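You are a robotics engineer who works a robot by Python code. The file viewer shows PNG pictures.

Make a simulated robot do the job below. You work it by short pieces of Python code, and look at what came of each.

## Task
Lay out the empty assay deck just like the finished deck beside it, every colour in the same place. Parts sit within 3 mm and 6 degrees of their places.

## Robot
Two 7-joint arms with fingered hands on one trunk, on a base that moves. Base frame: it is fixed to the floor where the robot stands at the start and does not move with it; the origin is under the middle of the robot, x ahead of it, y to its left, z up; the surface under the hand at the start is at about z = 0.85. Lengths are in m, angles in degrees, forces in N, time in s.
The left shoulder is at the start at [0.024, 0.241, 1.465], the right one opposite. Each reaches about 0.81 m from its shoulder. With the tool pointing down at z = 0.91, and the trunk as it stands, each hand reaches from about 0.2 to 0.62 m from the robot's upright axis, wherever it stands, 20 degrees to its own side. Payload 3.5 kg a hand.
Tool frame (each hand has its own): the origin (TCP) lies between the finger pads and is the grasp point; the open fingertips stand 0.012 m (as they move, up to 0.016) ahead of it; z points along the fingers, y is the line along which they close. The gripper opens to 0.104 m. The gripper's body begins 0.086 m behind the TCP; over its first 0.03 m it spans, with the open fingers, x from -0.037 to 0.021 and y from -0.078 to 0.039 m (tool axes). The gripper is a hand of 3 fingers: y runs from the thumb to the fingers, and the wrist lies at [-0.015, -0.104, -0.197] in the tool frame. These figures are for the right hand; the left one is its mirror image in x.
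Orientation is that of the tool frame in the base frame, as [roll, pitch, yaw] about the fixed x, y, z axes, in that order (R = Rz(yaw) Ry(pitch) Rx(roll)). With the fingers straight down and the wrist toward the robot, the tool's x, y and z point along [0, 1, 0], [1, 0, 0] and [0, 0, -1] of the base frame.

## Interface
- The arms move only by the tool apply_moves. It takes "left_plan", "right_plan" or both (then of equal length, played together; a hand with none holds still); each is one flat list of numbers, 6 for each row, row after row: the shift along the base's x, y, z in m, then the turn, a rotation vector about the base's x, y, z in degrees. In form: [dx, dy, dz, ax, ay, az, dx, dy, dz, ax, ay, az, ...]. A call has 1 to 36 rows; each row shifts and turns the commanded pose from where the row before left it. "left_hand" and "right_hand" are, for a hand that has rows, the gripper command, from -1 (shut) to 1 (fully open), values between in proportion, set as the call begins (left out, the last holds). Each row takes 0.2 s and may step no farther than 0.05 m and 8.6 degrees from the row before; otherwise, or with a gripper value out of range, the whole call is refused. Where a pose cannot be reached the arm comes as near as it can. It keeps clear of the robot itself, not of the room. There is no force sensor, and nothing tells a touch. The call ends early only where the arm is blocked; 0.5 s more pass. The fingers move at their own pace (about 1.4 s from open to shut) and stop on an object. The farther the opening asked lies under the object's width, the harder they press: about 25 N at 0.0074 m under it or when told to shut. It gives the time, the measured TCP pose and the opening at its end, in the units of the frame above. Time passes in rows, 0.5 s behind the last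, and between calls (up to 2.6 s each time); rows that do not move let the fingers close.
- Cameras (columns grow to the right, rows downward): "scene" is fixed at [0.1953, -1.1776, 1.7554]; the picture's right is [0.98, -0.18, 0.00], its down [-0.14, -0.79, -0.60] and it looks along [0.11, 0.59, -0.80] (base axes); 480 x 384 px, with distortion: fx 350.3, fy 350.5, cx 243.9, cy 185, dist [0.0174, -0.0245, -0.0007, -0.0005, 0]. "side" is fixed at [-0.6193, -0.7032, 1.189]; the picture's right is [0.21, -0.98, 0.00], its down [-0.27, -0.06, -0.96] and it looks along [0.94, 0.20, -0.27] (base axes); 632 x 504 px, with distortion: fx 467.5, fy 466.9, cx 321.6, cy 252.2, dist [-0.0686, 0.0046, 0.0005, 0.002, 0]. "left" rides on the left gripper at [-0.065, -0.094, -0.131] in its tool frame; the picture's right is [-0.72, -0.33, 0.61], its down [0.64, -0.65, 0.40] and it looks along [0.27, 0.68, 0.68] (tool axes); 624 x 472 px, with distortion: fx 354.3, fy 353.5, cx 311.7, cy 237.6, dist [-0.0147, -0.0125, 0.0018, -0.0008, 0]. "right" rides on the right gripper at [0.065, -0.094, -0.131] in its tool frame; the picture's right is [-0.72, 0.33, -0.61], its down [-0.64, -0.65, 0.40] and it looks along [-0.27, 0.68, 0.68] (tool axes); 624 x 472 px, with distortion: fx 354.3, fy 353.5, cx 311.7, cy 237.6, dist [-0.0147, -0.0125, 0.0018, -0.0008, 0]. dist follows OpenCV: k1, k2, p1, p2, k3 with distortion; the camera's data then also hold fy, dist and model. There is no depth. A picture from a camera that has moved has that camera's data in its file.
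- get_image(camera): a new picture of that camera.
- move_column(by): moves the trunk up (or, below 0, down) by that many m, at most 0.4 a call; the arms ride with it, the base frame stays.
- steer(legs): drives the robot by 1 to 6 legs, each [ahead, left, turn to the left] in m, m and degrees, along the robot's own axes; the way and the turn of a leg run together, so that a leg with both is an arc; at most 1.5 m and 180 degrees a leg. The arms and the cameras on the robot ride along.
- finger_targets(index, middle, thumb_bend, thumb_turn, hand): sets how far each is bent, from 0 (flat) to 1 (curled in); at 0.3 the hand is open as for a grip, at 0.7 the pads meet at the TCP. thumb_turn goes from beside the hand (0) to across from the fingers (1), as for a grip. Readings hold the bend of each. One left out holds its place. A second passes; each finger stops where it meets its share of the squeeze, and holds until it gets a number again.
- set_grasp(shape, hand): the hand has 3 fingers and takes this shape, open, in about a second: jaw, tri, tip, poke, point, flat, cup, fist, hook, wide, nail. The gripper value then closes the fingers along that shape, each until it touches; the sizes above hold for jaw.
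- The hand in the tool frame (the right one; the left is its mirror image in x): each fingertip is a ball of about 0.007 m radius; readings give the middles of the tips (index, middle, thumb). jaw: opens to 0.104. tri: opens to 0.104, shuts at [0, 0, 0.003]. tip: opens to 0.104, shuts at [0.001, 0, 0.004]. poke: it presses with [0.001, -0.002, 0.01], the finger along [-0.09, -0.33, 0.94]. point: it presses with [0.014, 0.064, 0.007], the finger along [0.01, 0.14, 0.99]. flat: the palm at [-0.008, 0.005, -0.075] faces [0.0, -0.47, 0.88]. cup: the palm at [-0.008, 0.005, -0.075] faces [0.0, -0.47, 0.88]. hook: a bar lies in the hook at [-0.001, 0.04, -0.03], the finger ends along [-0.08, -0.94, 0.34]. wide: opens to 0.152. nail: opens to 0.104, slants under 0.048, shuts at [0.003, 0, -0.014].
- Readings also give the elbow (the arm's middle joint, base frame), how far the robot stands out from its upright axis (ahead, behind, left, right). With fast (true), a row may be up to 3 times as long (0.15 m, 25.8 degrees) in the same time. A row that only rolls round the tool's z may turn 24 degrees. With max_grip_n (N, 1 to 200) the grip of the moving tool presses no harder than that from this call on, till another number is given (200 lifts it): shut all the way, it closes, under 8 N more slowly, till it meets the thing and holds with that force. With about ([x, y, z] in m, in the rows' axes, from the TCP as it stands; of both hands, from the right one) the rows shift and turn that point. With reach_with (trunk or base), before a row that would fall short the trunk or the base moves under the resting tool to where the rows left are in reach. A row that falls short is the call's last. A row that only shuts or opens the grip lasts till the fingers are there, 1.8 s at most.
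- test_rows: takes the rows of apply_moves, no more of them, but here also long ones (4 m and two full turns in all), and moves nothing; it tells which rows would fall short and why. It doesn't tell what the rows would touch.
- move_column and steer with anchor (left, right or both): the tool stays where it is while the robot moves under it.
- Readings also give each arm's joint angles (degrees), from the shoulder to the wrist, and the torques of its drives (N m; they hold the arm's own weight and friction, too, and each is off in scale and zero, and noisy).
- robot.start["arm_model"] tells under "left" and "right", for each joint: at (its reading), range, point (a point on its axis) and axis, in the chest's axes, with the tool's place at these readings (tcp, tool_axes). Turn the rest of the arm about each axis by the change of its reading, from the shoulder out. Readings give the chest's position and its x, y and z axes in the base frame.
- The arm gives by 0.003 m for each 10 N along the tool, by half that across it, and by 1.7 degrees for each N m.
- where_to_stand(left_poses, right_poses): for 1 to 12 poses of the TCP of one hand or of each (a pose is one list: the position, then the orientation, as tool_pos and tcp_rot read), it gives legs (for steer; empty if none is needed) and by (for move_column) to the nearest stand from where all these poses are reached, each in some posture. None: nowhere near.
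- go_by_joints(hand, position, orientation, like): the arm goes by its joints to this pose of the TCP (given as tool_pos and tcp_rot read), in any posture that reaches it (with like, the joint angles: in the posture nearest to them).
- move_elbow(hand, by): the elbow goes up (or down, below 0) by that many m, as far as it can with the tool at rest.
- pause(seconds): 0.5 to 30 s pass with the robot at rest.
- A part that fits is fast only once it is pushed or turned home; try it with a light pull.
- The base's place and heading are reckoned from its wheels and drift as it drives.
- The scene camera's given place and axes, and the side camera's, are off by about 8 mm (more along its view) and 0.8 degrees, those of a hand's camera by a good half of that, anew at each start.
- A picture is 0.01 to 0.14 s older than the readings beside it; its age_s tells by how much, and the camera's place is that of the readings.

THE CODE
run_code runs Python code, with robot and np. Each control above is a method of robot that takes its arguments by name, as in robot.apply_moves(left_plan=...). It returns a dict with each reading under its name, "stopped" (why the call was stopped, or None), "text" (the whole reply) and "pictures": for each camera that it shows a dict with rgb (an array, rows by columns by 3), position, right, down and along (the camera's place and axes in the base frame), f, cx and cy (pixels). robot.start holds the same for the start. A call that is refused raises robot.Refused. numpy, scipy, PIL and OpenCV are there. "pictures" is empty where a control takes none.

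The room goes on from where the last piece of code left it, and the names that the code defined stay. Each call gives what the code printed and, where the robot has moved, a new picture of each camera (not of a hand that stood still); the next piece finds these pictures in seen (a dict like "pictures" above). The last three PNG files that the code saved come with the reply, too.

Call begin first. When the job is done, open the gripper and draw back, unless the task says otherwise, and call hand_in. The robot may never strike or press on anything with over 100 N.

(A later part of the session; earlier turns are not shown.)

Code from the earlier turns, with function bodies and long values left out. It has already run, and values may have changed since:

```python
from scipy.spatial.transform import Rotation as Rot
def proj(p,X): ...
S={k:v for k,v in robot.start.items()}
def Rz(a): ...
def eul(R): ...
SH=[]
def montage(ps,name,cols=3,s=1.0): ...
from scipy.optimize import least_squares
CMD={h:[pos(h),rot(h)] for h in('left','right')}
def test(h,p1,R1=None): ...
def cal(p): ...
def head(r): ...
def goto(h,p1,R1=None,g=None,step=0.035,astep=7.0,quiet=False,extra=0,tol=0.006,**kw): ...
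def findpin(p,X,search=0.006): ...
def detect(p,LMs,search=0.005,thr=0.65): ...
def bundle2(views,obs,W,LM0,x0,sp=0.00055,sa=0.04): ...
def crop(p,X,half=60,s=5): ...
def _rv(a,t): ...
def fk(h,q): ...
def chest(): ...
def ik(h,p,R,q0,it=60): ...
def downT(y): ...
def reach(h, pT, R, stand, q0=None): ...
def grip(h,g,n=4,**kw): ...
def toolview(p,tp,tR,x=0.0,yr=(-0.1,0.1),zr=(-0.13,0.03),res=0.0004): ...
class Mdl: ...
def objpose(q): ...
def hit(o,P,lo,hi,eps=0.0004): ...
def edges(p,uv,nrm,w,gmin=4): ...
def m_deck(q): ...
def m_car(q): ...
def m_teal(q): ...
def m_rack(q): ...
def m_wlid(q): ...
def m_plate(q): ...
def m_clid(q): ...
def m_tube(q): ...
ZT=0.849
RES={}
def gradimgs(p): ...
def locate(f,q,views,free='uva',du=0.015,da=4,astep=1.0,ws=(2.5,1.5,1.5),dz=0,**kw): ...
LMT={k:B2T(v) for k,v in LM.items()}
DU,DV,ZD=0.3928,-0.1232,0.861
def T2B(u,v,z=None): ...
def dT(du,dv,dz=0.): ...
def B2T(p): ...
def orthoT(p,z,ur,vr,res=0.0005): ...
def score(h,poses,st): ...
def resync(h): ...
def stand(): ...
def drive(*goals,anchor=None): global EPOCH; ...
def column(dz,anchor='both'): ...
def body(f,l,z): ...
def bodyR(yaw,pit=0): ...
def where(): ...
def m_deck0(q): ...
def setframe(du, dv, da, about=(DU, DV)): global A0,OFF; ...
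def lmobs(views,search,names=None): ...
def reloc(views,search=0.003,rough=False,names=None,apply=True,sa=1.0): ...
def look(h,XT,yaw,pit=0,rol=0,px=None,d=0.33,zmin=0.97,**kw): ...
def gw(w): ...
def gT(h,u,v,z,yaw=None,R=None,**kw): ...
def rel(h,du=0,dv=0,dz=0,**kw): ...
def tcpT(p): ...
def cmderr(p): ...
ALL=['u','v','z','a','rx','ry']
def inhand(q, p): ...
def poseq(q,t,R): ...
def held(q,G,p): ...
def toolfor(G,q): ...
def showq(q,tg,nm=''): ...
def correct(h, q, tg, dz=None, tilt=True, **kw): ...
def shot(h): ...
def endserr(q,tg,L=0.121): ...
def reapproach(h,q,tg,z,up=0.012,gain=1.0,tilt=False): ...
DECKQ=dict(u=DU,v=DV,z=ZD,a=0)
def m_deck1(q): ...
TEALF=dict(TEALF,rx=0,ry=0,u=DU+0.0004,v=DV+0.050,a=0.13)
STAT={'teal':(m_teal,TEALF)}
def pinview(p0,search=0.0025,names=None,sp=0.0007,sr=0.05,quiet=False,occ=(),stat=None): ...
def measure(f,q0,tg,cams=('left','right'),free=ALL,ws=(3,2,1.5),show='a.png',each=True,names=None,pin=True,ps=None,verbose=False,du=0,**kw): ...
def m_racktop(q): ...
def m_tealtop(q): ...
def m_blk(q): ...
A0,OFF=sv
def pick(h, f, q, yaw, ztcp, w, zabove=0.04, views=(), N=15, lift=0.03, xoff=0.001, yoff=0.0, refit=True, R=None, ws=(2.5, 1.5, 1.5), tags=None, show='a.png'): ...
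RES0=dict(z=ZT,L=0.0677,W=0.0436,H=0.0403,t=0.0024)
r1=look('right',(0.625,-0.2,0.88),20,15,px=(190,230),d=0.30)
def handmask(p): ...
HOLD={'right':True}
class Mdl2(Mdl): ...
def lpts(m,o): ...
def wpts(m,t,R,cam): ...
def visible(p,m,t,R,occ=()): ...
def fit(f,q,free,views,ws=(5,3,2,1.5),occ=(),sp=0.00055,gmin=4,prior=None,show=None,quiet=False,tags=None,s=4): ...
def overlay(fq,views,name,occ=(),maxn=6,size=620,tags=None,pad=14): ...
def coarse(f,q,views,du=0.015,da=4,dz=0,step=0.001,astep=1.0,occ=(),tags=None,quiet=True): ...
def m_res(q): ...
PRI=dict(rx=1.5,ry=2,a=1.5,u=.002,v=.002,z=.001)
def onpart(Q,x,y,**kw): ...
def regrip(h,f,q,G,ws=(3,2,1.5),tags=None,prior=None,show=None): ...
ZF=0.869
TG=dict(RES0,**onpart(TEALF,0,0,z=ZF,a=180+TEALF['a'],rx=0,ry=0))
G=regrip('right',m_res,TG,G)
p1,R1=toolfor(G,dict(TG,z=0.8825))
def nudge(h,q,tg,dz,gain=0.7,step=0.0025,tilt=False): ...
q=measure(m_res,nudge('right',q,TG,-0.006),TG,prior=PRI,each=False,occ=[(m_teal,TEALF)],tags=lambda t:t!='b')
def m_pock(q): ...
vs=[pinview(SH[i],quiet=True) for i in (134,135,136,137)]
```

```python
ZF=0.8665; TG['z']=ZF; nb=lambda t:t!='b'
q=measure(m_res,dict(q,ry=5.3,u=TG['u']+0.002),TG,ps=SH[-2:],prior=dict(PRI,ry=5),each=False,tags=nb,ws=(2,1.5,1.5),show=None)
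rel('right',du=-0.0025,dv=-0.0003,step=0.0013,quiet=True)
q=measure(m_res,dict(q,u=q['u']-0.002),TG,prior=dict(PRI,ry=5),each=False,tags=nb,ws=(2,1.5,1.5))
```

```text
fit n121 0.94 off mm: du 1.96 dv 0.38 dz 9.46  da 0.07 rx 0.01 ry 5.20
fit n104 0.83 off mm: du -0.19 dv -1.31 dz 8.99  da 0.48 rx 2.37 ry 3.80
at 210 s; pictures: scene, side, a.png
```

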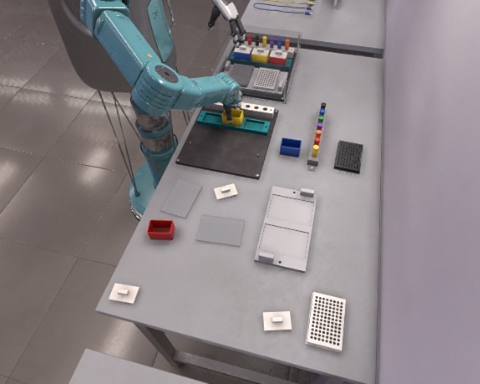

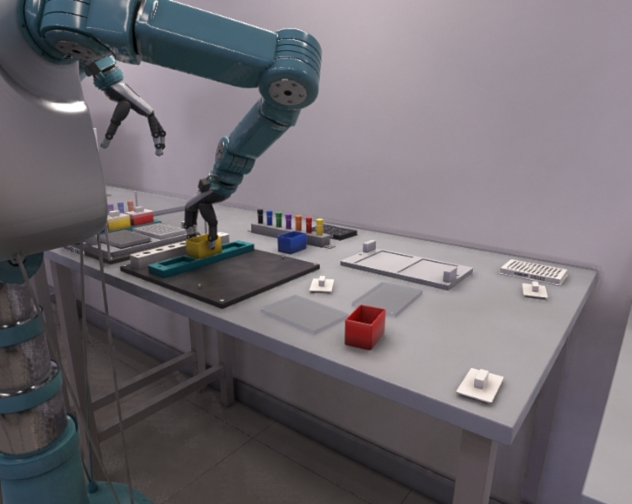

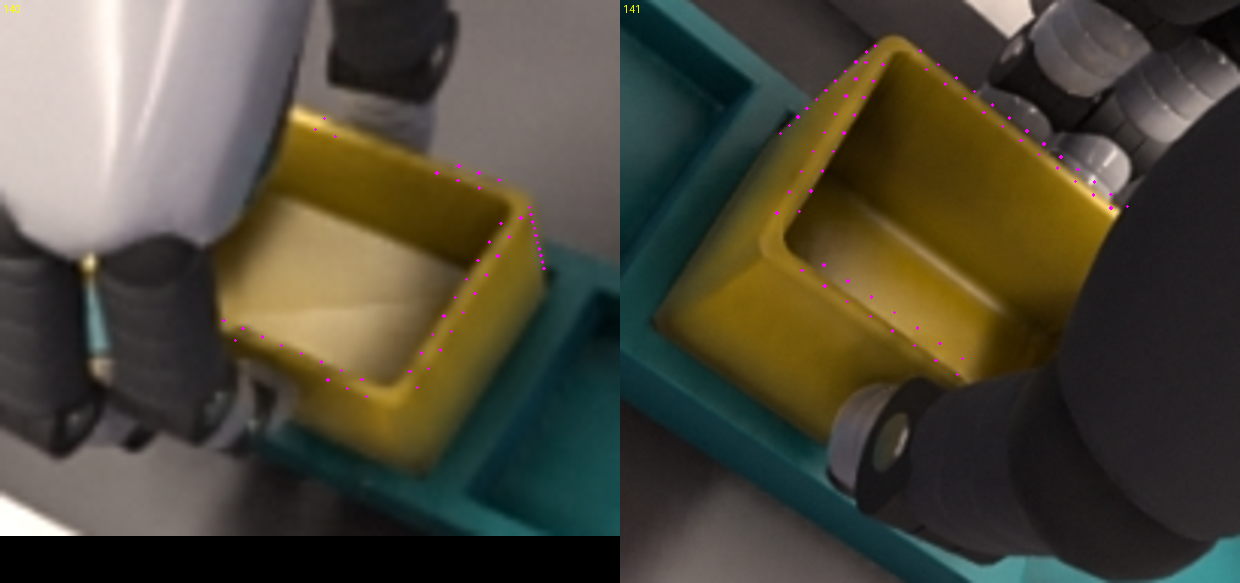

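```python
PR2=dict(rx=0.15,ry=3,a=1,u=.002,v=.002,z=.001)
q=measure(m_res,dict(q,rx=0,v=TG['v']-0.0005,ry=4.5),TG,ps=SH[-2:],prior=PR2,each=False,tags=nb,ws=(1.5,1.5,1.5),show=None)
correct('right',q,dict(TG,u=TG['u']-0.0004),dz=0,tilt=True,astep=1.5,step=0.001,quiet=True)
q=measure(m_res,dict(TG,z=q['z']),TG,prior=PR2,each=False,tags=nb,ws=(2,1.5,1.5),show=None)
rel('right',dz=-0.004,step=0.002,quiet=True)
q=measure(m_res,dict(q,z=q['z']-0.004),TG,prior=PR2,each=False,tags=nb,ws=(2,1.5,1.5)); print(cmderr(SH[-1]))
```

```text
fit n117 0.92 off mm: du -0.90 dv -0.47 dz 8.22  da -0.46 rx 0.00 ry 2.63
fit n118 0.94 off mm: du -1.11 dv -0.18 dz 8.32  da -0.73 rx 0.03 ry -1.63
fit n118 0.94 off mm: du -1.20 dv 0.11 dz 4.23  da -0.44 rx 0.05 ry -1.05
(array([0.4, 0.2, 0.3]), array([ 0.05,  0.08, -0.11]))
at 212 s; pictures: scene, right, side, a.png
```

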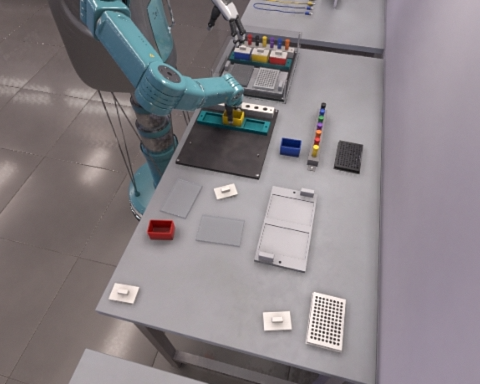

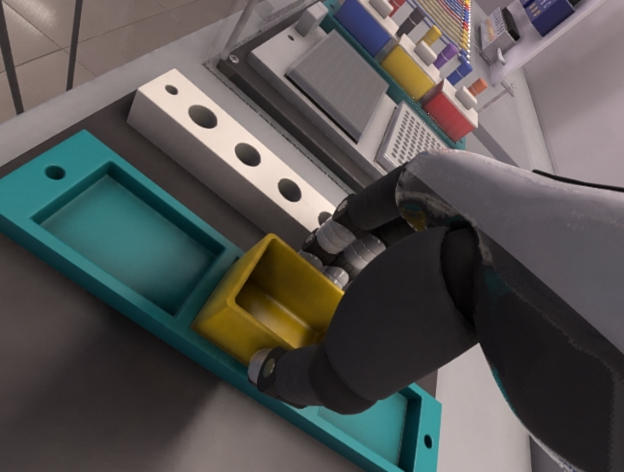

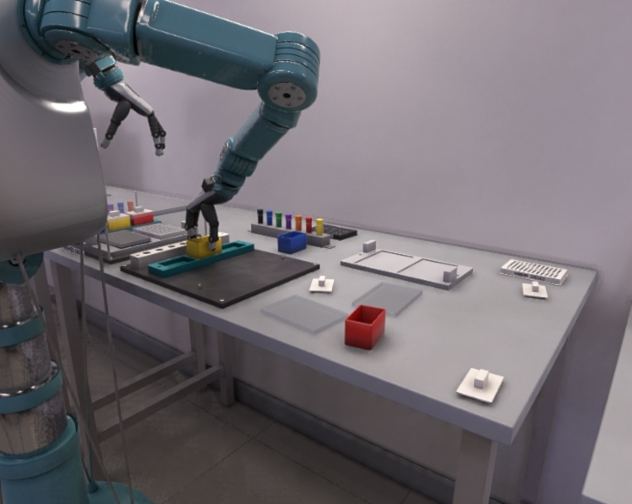

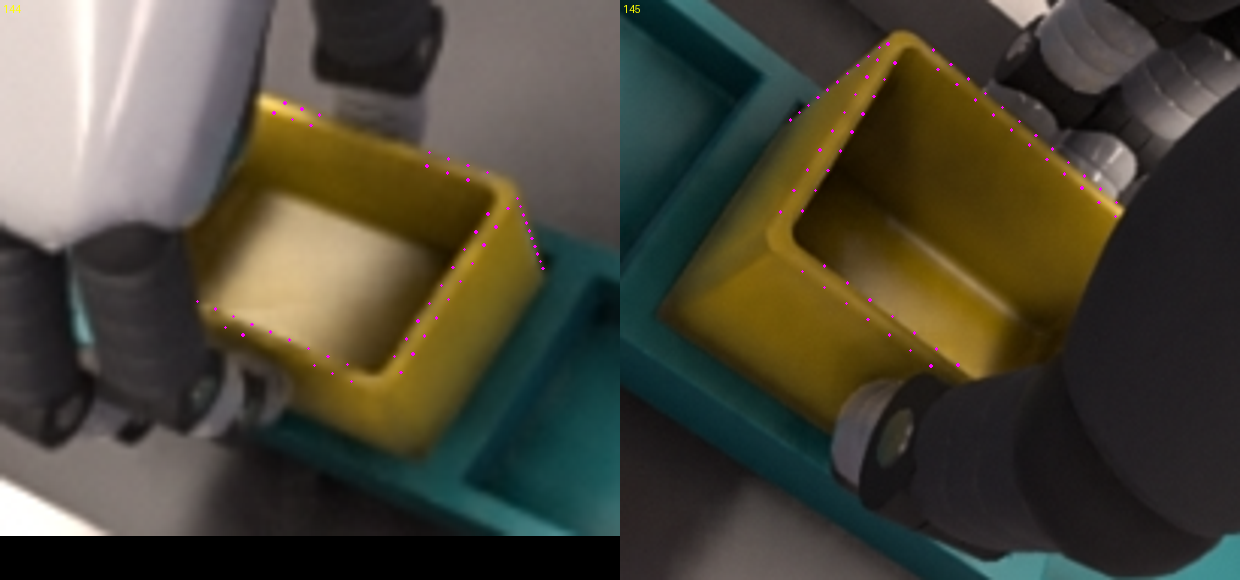

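```python
def release(h,w,up=0.06,n=4):
    grip(h,gw(w),n); HOLD[h]=False; rel(h,dz=0.012,step=0.006,quiet=True); rel(h,dz=up-0.012,step=0.025,quiet=True)
rel('right',du=0.0003,dz=-0.0048,step=0.002,quiet=True)
q=measure(m_res,dict(q,z=ZF,ry=0),TG,prior=PR2,each=False,tags=nb,ws=(2,1.5,1.5),show=None); print(cmderr(SH[-1]))
release('right',0.060,0.07); rel('right',du=0.06,quiet=True)
q=measure(m_res,dict(q,z=ZF,ry=0),TG,prior=PR2,tags=nb,ws=(2,1.5,1.5))
FIN={'yellow':q}; STAT['yellow']=(m_res,dict(q,rx=0,ry=0))
```

```text
fit n117 0.89 off mm: du -0.61 dv 0.24 dz 0.57  da -0.49 rx 0.05 ry -0.41
(array([ 0.3, -0.5,  1.7]), array([ 0.11,  0.06, -0.03]))
  left n115 1.00 off mm: du -0.98 dv 0.57 dz 1.59  da -0.58 rx 0.06 ry -0.19
  right n118 1.00 off mm: du -0.36 dv -0.14 dz 1.92  da -0.54 rx 0.10 ry 0.13
fit n233 1.00 off mm: du -0.61 dv 0.20 dz 1.65  da -0.51 rx 0.11 ry 0.03
at 217 s; pictures: scene, right, side, a.png
```

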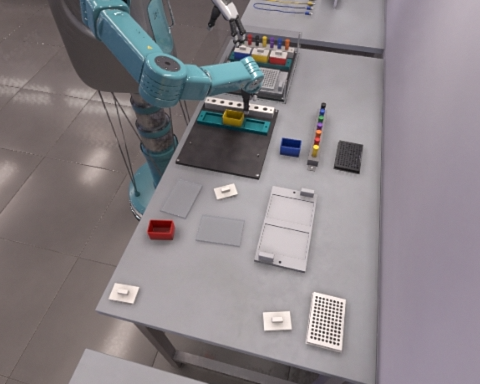

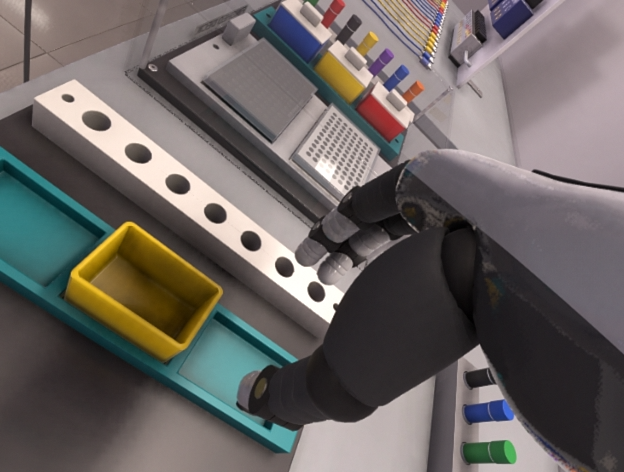

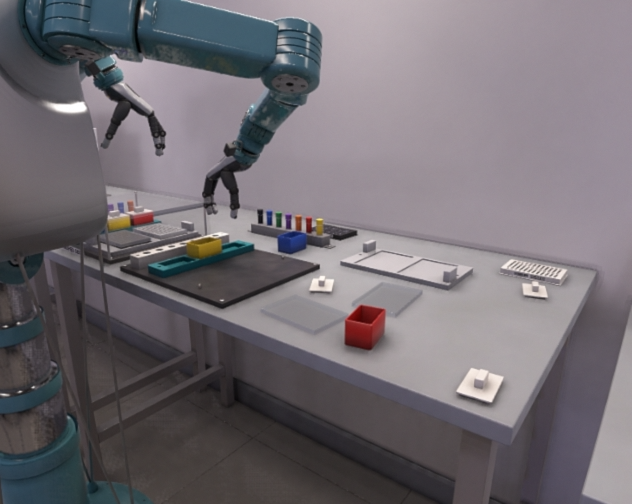

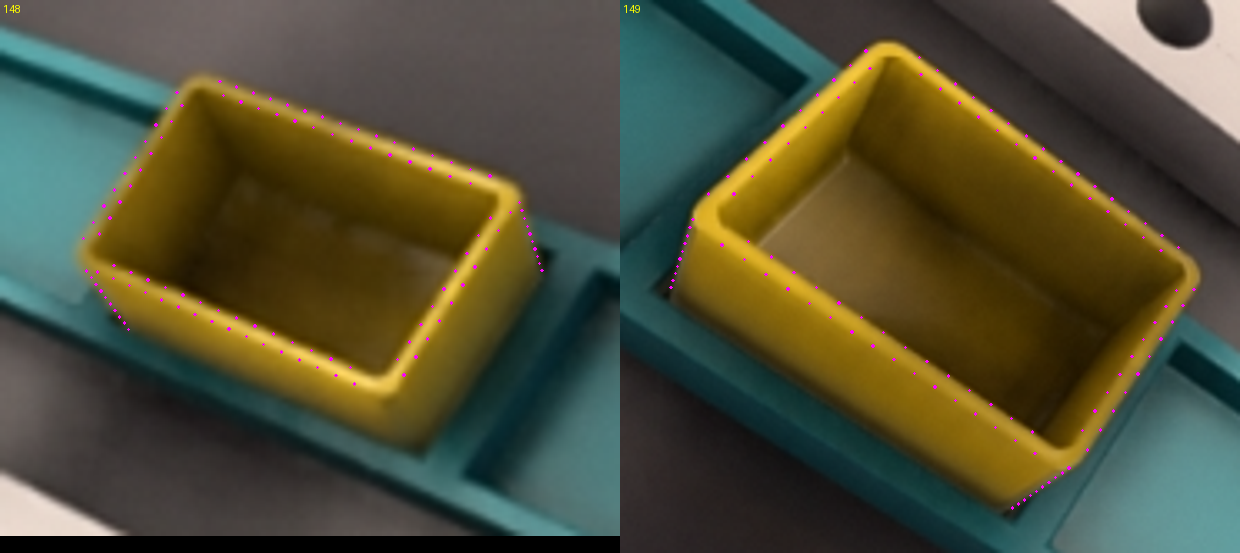

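```python
qq=fit(m_res,dict(q,rx=0,ry=0),['u','v','z','a','L','W','t','rc'],q['_v'],ws=(1.5,1.5),sp=0.0003,tags=nb)
def pick(h,f,q,yaw,ztcp,w,zabove=0.04,views=(),N=15,lift=0.03,xoff=0.001,yoff=0.0,refit=True,R=None,ws=(2.5,1.5,1.5),tags=None,show='a.png',ws2=(3.5,2,1.5),prior=None,safe=0.03):
    def tp(q,z):
        Rr=downT(q['a']+yaw)*(R if R is not None else Rot.identity()); return T2B(q['u'],q['v'],z)+Rr.apply([xoff*(1 if h=='right' else -1),yoff,0]),Rr
    HOLD[h]=False
    p1,R1=tp(q,ztcp+zabove); p0=CMD[h][0]
    r=goto(h,[p1[0],p1[1],max(p0[2],p1[2]+safe)],R1,g=gw(w),quiet=True)
    if r['bad']: return None
    r=goto(h,p1,R1,step=0.02,extra=1,quiet=True)
    if r['bad']: return None
    p=shot(h); ce=cmderr(p)
    if refit: q=fit(f,q,['u','v','a'],list(views)+[p],ws=ws,tags=tags)
    p1,R1=tp(q,ztcp); r=goto(h,p1,R1,step=0.010,quiet=True)
    if r['bad']: return None
    p2=shot(h); print('cmd err',ce[0],cmderr(p2)[0],'w',S[h+'_grip_width'])
    r=grip(h,-1,4,max_grip_n=N); print('shut',S[h+'_grip_width'],S[h+'_fingertips']); HOLD[h]=True
    rel(h,dz=lift,step=0.008,extra=1,quiet=True); p3=shot(h); print('lifted w',S[h+'_grip_width'])
    q2=coarse(f,dict(q,z=q['z']+lift,rx=0,ry=0),[p3],0.002,1,step=0.0005,astep=0.5,tags=tags)
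    q2=fit(f,q2,ALL,[p3],ws=ws2,show=show,tags=tags,prior=prior or PRI)
    G=inhand(q2,p3); print('G',np.round(G[0]*1000,1),eul(G[1])); montage([p,p2,p3],'b.png',cols=3)
    return q2,G
RES0.update({k:qq[k] for k in('L','W','t','rc')}); RES0['tp']=0; RES0['H']=0.0418
STAT['yellow']=(m_res,qq); FIN['yellow']=qq
rel('right',du=0.1,dv=-0.06,dz=0.02,quiet=True)
r2=look('right',(0.615,-0.145,0.88),75,5,px=(190,230),d=0.27)
RES['blue']=locate(m_res,dict(RES['blue'],**RES0),[r1,r2],['u','v','a'],du=0.003,da=1,ws=(1.5,1.2,1.2))
q2,G=pick('right',m_res,RES['blue'],90,0.882,0.062,views=[r1,r2],ws=(1.8,1.5),ws2=(2,1.5,1.5))
```

```text
u=392.71(0.24) v=-72.87(0.22) z=867.58(0.47) a=179.60(0.08) L=67.43(0.15) W=43.30(0.10) t=2.39(0.04) rc=3.52(0.17) | n=233/236 in=1.00 med=0.10 emax=0.1
u=615.06(0.39) v=-145.99(0.40) a=2.03(0.09) | n=280/282 in=0.85 med=0.22 emax=0.8
u=614.88(0.32) v=-145.93(0.32) a=2.01(0.08) | n=381/384 in=0.82 med=0.26 emax=0.9
right err mm [-1.8  0.5 17.2] deg [ 0.09 -0.04  0.08] w 0.0647
!! right hand out of reach, approached as far as the arm can: row 4 (row 4: the arm is stretched; short by 0.009 m and 0.0 degrees)
right joints allow a turn about the tool's z of: [0.0, 0.0]
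Traceback (most recent call last):
  File "code56", line 28, in <module>
    q2,G=pick('right',m_res,RES['blue'],90,0.882,0.062,views=[r1,r2],ws=(1.8,1.5),ws2=(2,1.5,1.5))
    ^^^^
TypeError: cannot unpack non-iterable NoneType object
at 224 s; pictures: scene, right, side
```

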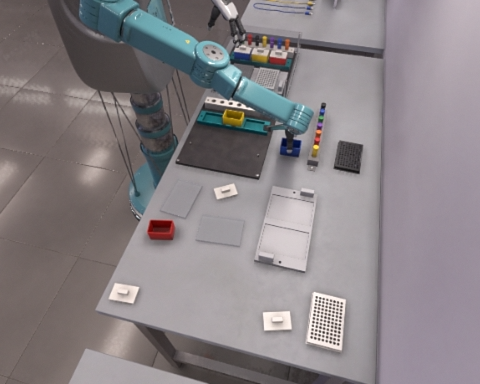

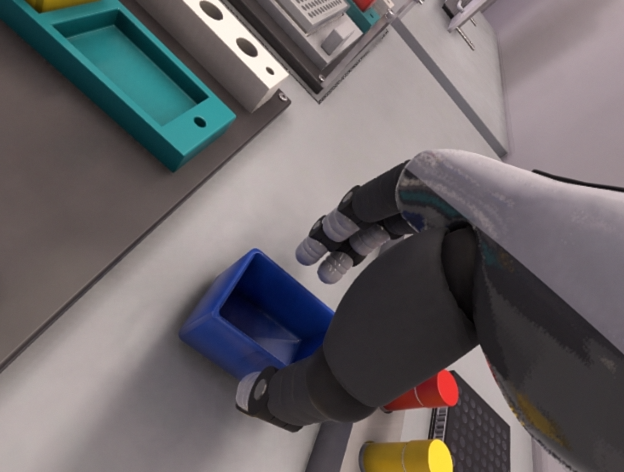

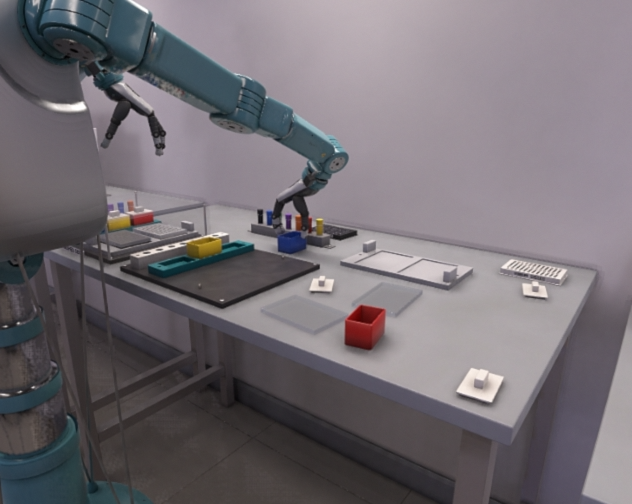

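```python
def reloc(views,search=0.003,rough=False,names=None,apply=True,sa=1.0,occ=()):
    if rough:
        def m_all(q):
            m=Mdl()
            for f,Q in [(m_deck0,DECKQ)]+[v for k,v in STAT.items() if k in('teal','rack','car')]:
                mm=f(Q); keep=np.array([not s.endswith('b') for s in mm.tag]); R=Rz(Q['a']); o=np.array([Q['u']-DU,Q['v']-DV,Q['z']-ZD])
                m.P.append(R.apply(mm.P[keep])+o); m.T.append(R.apply(mm.T[keep])); m.N.append(np.c_[R.apply(mm.N[keep,:3]),R.apply(mm.N[keep,3:])]); m.tag+=list(mm.tag[keep])
            return m.done()
        q=coarse(m_all,dict(DECKQ),views,0.021,2.0,step=0.0015,astep=0.5); print('rough',round(q['u']-DU,4),round(q['v']-DV,4),q['a']); setframe(q['u']-DU,q['v']-DV,q['a'])
    V=[cal(p) for p in views]; nv=len(V); c=np.array([DU,DV,0]); x=np.zeros(3+3*nv); stat=list(STAT.values()); allocc=stat+list(occ)
    for p,v in zip(views,V): v['mask']=handmask(p)
    ob=[]
    for o in lmobs(views,search,names):
        X=T2B(*LMT[o[1]])[None]+[0,0,0.001]; ok=True
        for f,q in allocc:
            t2,R2=objpose(q); Ri=R2.inv()
            for lo,hi in f(q).solids: ok&=not hit(Ri.apply(V[o[0]]['position']-t2),Ri.apply(X-t2),lo,hi,-0.003)[0]
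        if ok: ob.append(o)
    def mv(XT,x,k):
        X=Rz(x[2]).apply(XT-c)+c+[x[0]*0.001,x[1]*0.001,0]; return Rz(A0).apply(X)+np.r_[OFF,0]-x[3+3*k:6+3*k]*0.001
    for w in(4,2.5,1.5):
        E=[]
        for k,p in enumerate(V):
            for f,q in stat:
                m=f(q); t,R=objpose(q); vis=visible(p,m,t,R,[o for o in allocc if o[1] is not q])&np.array([not s.endswith('b') for s in m.tag])
                if vis.sum()<3: continue
                XT=B2T(wpts(m,t,R,p['position'])[vis]); W=mv(XT,x,k); u0=proj(p,W); tg=proj(p,W+1e-4*R.apply(m.T[vis]))-u0; tg/=np.linalg.norm(tg,axis=1,keepdims=True)+1e-12
                nr=tg[:,::-1]*[1,-1]; d,ok,b=edges(p,u0,nr,w,5)
                if ok.sum(): E.append((k,XT[ok],(u0+d[:,None]*nr)[ok],nr[ok],min(1,np.sqrt(25/ok.sum()))))
        def f(x,raw=False):
            a=np.array([proj(V[k],mv(LMT[n],x,k))-uv for k,n,uv in ob]).reshape(-1,2); b=[((proj(V[k],mv(X,x,k))-U)*N).sum(1) for k,X,U,N,_ in E]
            if raw: return a,np.concatenate(b+[np.zeros(0)])
            kk=max(1.5,w); rb=lambda r: np.sign(r)*kk*np.sqrt(np.log1p((r/kk)**2))
            return np.concatenate([rb(a.ravel()/0.25)]+[rb(bb/0.35)*e[4] for bb,e in zip(b,E)]+[x[3:]/0.6,x[:3]/[20,20,sa]])
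        so=least_squares(f,x); x=so.x
    a,b=f(x,True); sd=np.sqrt(np.diag(np.linalg.pinv(so.jac.T@so.jac)))
    print('reloc',np.round(x[:3],2),'+-',np.round(sd[:3],2),' '.join(f'{k}{n}:{r:.1f}' for (k,n,_),r in zip(ob,np.linalg.norm(a,axis=1))),'edges',len(b),round(np.median(np.abs(b)),2) if len(b) else '','e',np.round(x[3:],1))
    if apply: setframe(x[0]*0.001,x[1]*0.001,x[2])
    return x
gT('right',0.60,-0.146,0.96); gT('right',0.50,-0.22,1.00,75)
drive((0.0,0.03,28)); where()
l1=look('left',(0.37,-0.073,0.88),-15,10,0,px=(470,190),d=0.42,zmin=1.04)
r2=look('right',(0.615,-0.145,0.88),75,5,px=(190,260),d=0.28)
reloc([l1,r2],rough=True)
RES['blue']=locate(m_res,dict(RES['blue'],**RES0),[l1,r2],['u','v','a'],du=0.003,da=1,ws=(1.5,1.2,1.2))
print(test('right',T2B(0.615,-0.146,0.88),downT(92)))
q2,G=pick('right',m_res,RES['blue'],90,0.882,0.062,views=[l1,r2],ws=(1.8,1.5),ws2=(2,1.5,1.5))
```

```text
right err mm [ 0.5  0.3 -1.1] deg [-0.09  0.04  0.  ] w 0.0647
right err mm [1.  1.1 0.1] deg [0.2  0.09 0.09] w 0.0647
stand [-1.0000e-03  3.0000e-02  2.8294e+01 -1.4300e-01] 
left [0.3057 0.1644 1.1143] yaw -5.8 [74.0, 13.1, -71.8, 123.3, 55.1, -101.0, 64.0] elbow [0.15 0.43 1.23] w 0.1037
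right [ 0.5435 -0.0789  1.0008] yaw 89.0 [75.3, 75.8, -91.7, 96.9, 114.9, -45.9, -55.7] elbow [ 0.37 -0.37  1.29] w 0.0647
rough 0.0 0.0015 0.0
reloc [-0.1  -0.43  0.05] +- [0.44 0.44 0.04] 0eFL:0.4 0cNR:0.6 0eNL:0.4 0pF3:0.5 0eFR:0.6 1eFL:0.2 edges 495 0.19 e [-0.4 -0.3  0.9  0.4  0.3 -0.3]
u=614.73(0.44) v=-143.90(0.40) a=2.25(0.11) | n=280/282 in=0.91 med=0.19 emax=0.3
every row is in reach
u=615.00(0.34) v=-144.15(0.33) a=2.23(0.09) | n=376/381 in=0.86 med=0.24 emax=0.5
cmd err [-1.1 -0.1 -0.7] [-0.3  0.   0.3] w 0.0647
shut 0.036 [[0.0057, 0.023, 0.0041], [-0.0109, 0.0226, 0.0041], [-0.0006, -0.0293, 0.0033]]
lifted w 0.036
u=615.87(0.56) v=-147.35(1.00) z=880.02(0.77) a=0.52(0.19) rx=-0.67(0.51) ry=0.14(0.15) | n=64/82 in=0.73 med=0.19 emax=0.3
G [-1.6 -2.2 31.5] [179.36, -0.23, -178.59]
at 238 s; pictures: scene, right, left, side, a.png, b.png
```

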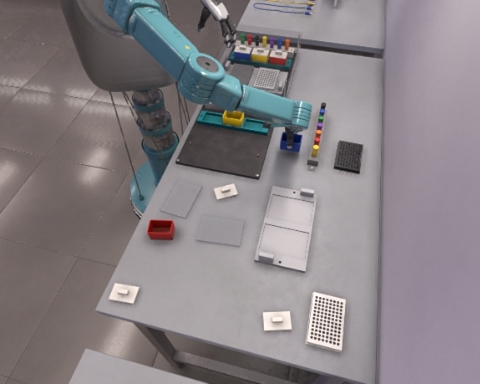

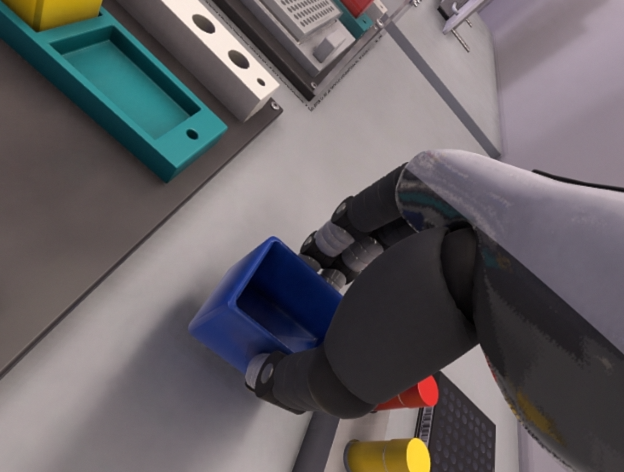

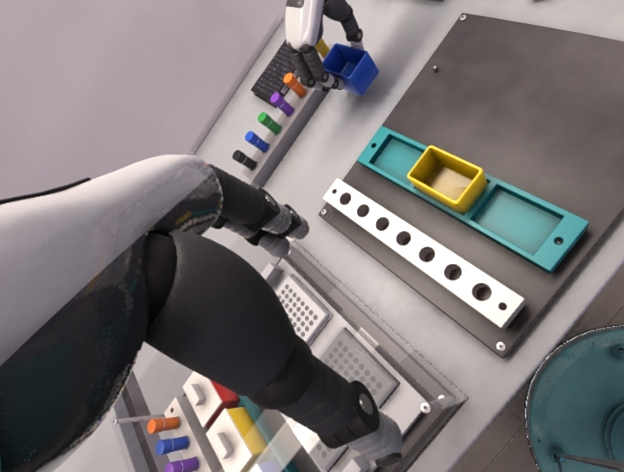

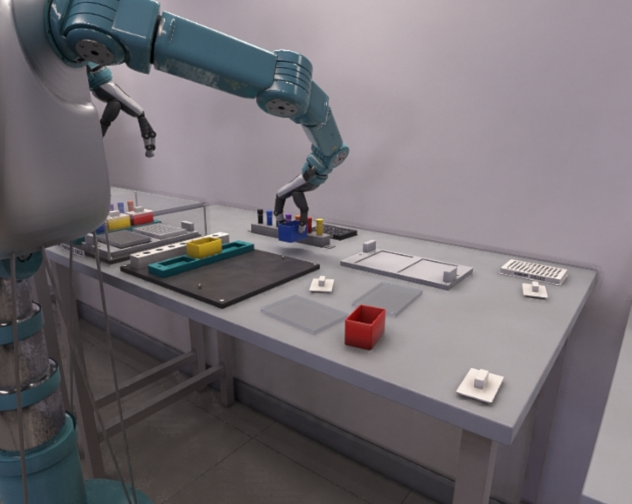

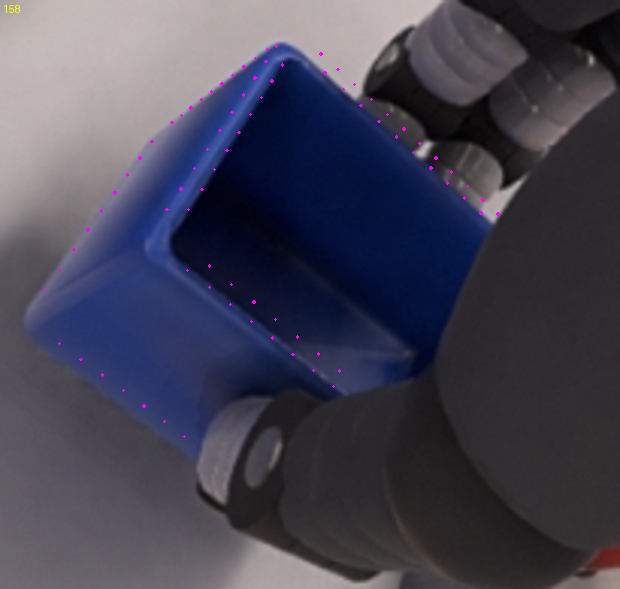

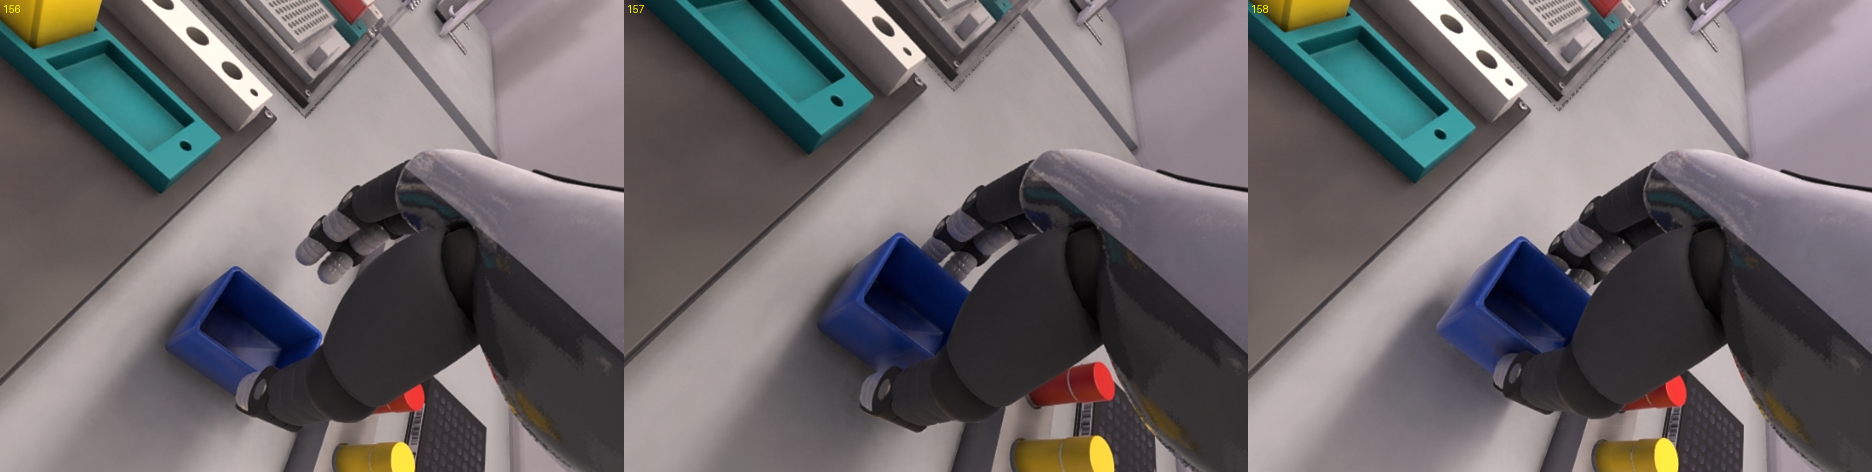

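```python
def multifit(f,q,free,views,shifts,**kw):
    best=None; show=kw.pop('show',None); kw['quiet']=True
    for s in shifts:
        qq=fit(f,dict(q,**{k:q.get(k,0)+v for k,v in s.items()}),free,views,**kw); sc=qq['_n']*qq['_in']
        if best is None or sc>best[0]: best=(sc,qq)
    q=best[1]
    if show: overlay([(f,q)],[dict(cal(p),position=cal(p)['position']+q['_e'][k],fixed=True,mask=handmask(p)) for k,p in enumerate(views)],show,tags=kw.get('tags'),occ=kw.get('occ',()))
    return q
def star(d,a=0): return [{}]+[{k:s*d} for k in 'uv' for s in(-1,1)]+([{'a':a},{'a':-a}] if a else [])
p3=SH[-1]
q2=multifit(m_res,dict(RES['blue'],v=-0.1475,z=ZT+0.03,rx=0,ry=0),ALL,[p3],star(0.001,1.5),ws=(2,1.5,1.5),prior=PRI,show='b.png'); G=inhand(q2,p3); print('G',np.round(G[0]*1000,1),eul(G[1]),q2['_n'],q2['_in'])
TG=dict(RES0,**onpart(TEALF,-0.077,0,z=ZF,a=TEALF['a'],rx=0,ry=0))
rel('right',dz=0.06,step=0.02,quiet=True)
p1,R1=toolfor(G,dict(TG,z=0.94)); print(test('right',p1,R1)); r=goto('right',p1,R1)
G=regrip('right',m_res,TG,G,ws=(2,1.5,1.5))
p1,R1=toolfor(G,dict(TG,z=0.8825)); goto('right',p1,R1,step=0.01)
q=measure(m_res,dict(TG,z=0.8825),TG,verbose=True,prior=PRI,ws=(2,1.5,1.5),du=0.002); print(cmderr(SH[-1])); where()
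```

```text
G [-1.  -4.1 32.2] [178.9, -1.02, -178.87] 81 0.9753086419753086
every row is in reach
right err mm [-1.5 -1.5 -1.3] deg [ 0.43  0.19 -0.09] w 0.0359
G [-1.3 -4.2 31.9] [179.37, -0.84, -179.52] n 80 0.84
right err mm [-0.7 -1.  -1.3] deg [0.35 0.11 0.24] w 0.0359
pin left [ 0.05 -0.54 -0.74  0.04  0.05  0.08] eFL:0.2 cNR:0.3 eNL:0.2 pF3:0.4 eFR:0.4 edges 303 0.16
pin right [ 0.01 -0.66 -0.5   0.01 -0.11 -0.03] eNL:0.3 edges 186 0.27
  left n57 0.95 off mm: du -1.38 dv 0.66 dz 16.15  da -0.22 rx 1.12 ry 0.02
  right n80 0.89 off mm: du -1.08 dv -1.08 dz 15.98  da 0.10 rx 0.18 ry 0.21
fit n138 0.91 off mm: du -1.17 dv -0.46 dz 15.72  da 0.02 rx 0.29 ry 0.15
(array([-0.2, -1.1, -0.9]), array([0.34, 0.08, 0.07]))
left [0.2982 0.0645 1.1132] yaw -15.1 [80.6, -1.6, -80.4, 116.9, 57.1, -95.4, 68.9] elbow [0.2  0.37 1.26] w 0.1037
right [ 0.3142 -0.0708  0.9132] yaw 90.8 [47.9, 83.3, -99.6, 134.7, 35.2, -21.1, 9.0] elbow [ 0.33 -0.41  1.27] w 0.0359
at 243 s; pictures: scene, right, side, b.png, a.png
```

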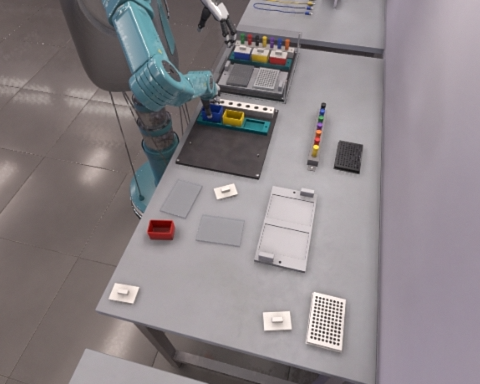

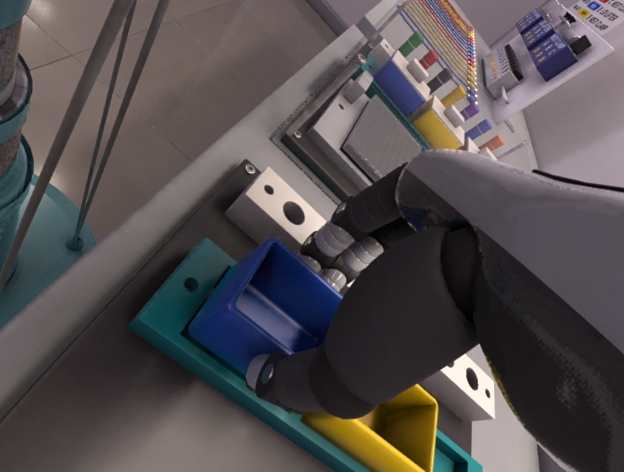

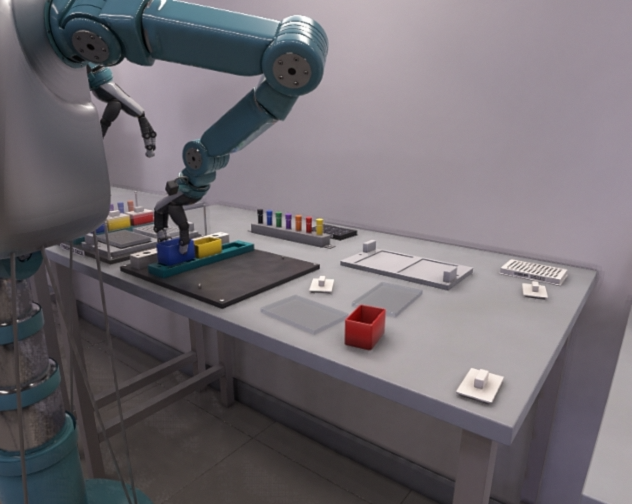

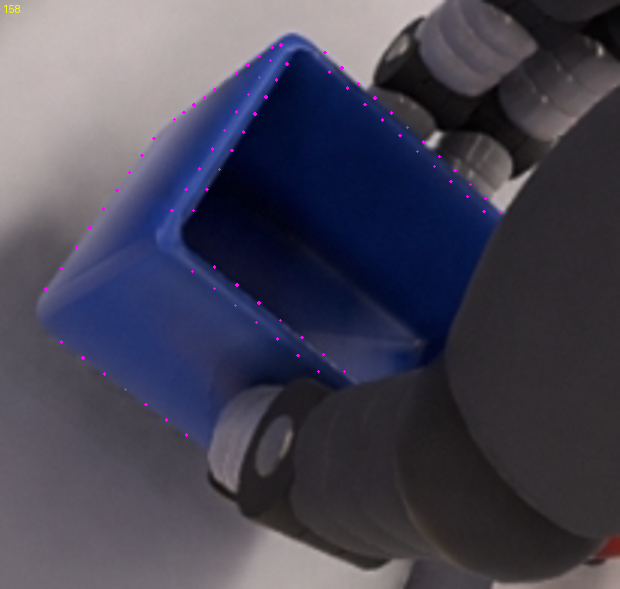

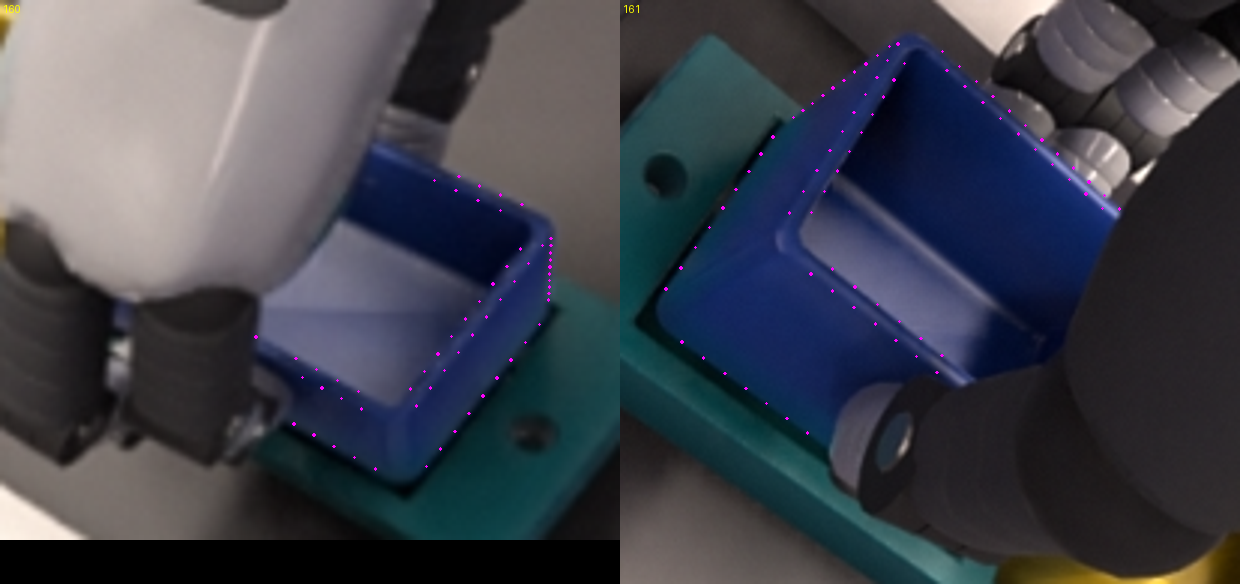

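```python
def err2(q,tg,L=0.034):
    da=np.radians((q['a']-tg['a']+90)%180-90); return abs(q['u']-tg['u']),abs(q['v']-tg['v'])+abs(da)*L
AIM=dict(TG,u=TG['u']-0.0003)
for i in range(4):
    q=measure(m_res,nudge('right',q,AIM,0.8795-q['z'] if i==0 else 0,gain=0.7),TG,prior=PRI,ws=(2,1.5,1.5),each=False,show=None)
    if max(err2(q,AIM))<0.0006: break
q=measure(m_res,nudge('right',q,AIM,-0.004,gain=0.5),TG,prior=dict(PRI,ry=4,rx=0.5),ws=(2,1.5,1.5),each=False,tags=nb); print(cmderr(SH[-1]))
```

```text
fit n136 0.90 off mm: du -0.72 dv -0.49 dz 13.56  da 0.10 rx 0.25 ry 0.14
fit n109 0.87 off mm: du -0.69 dv 0.78 dz 9.01  da 0.22 rx 0.21 ry -0.01
(array([-0.6, -0.8, -0.2]), array([ 0.27, -0.06,  0.19]))
at 244 s; pictures: scene, right, side, a.png
```

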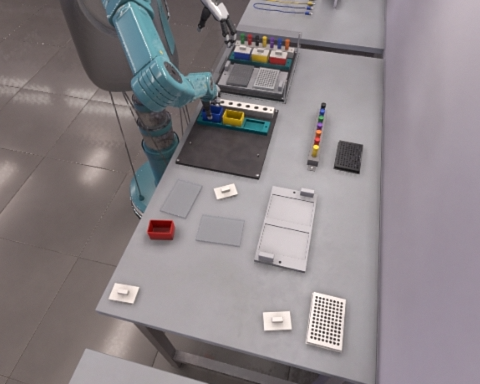

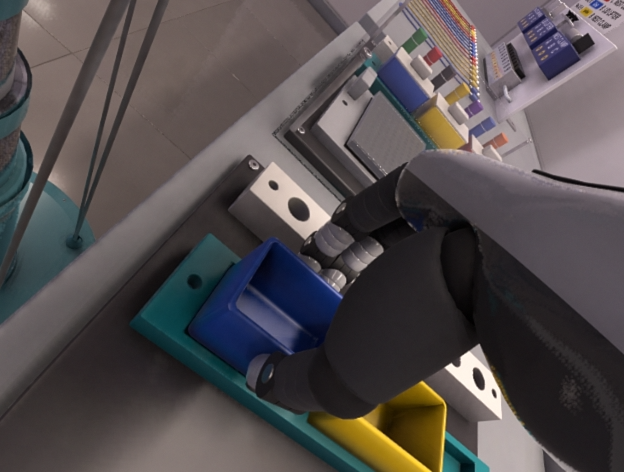

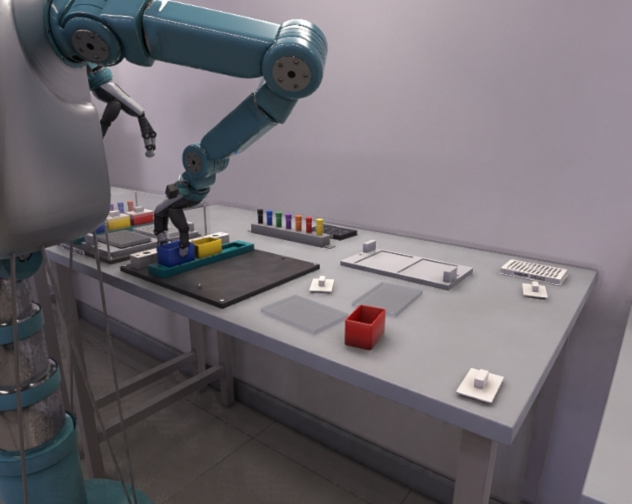

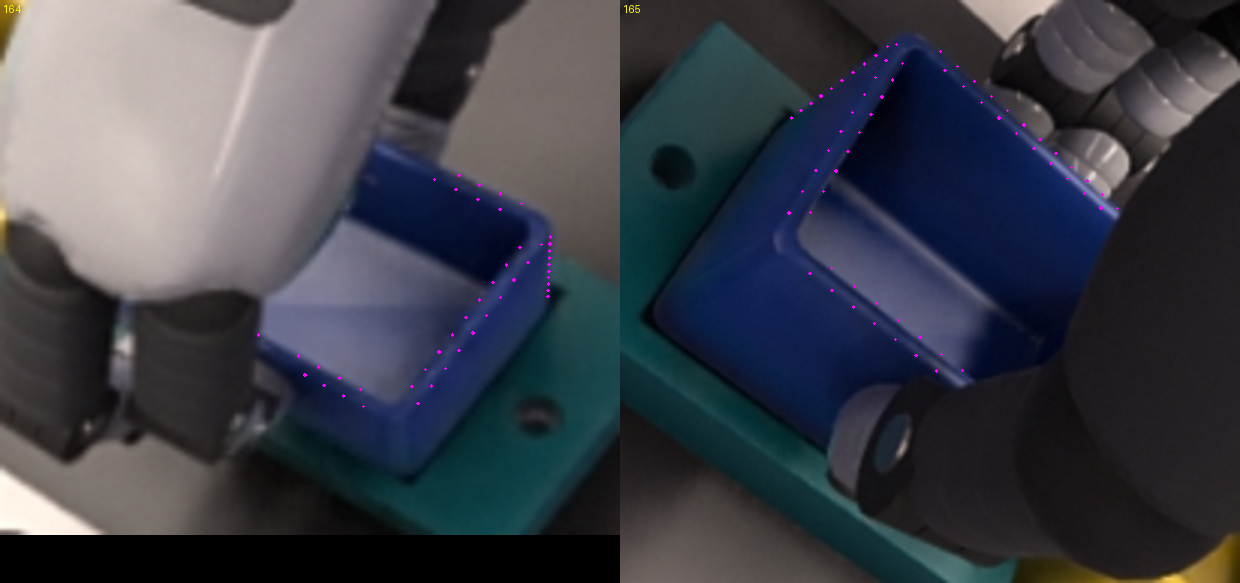

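```python
rel('right',dv=-0.0003,dz=-0.0088,step=0.003,quiet=True)
q=measure(m_res,dict(q,z=ZF+0.001,ry=0),TG,prior=PR2,each=False,tags=nb,ws=(2,1.5,1.5),show=None); print(cmderr(SH[-1]))
if q['z']-ZF<0.0025:
    release('right',0.060,0.07); rel('right',du=0.07,quiet=True)
    q=measure(m_res,dict(q,z=ZF+0.001,ry=0,rx=0),TG,prior=PR2,tags=nb,ws=(2,1.5,1.5))
    FIN['blue']=q; STAT['blue']=(m_res,dict(q,rx=0,ry=0))
```

```text
fit n98 0.87 off mm: du -0.08 dv 0.54 dz 1.14  da -0.38 rx 0.19 ry -0.39
(array([ 0.4, -0.2,  0.8]), array([ 0.3 , -0.04,  0.18]))
  left n118 0.98 off mm: du -0.98 dv 0.65 dz 1.39  da -0.44 rx 0.02 ry 0.74
  right n118 0.97 off mm: du -0.28 dv -0.05 dz 1.89  da 0.07 rx -0.26 ry -0.08
fit n236 0.96 off mm: du -0.40 dv 0.22 dz 1.54  da 0.02 rx -0.24 ry 0.03
at 250 s; pictures: scene, right, side, a.png
```

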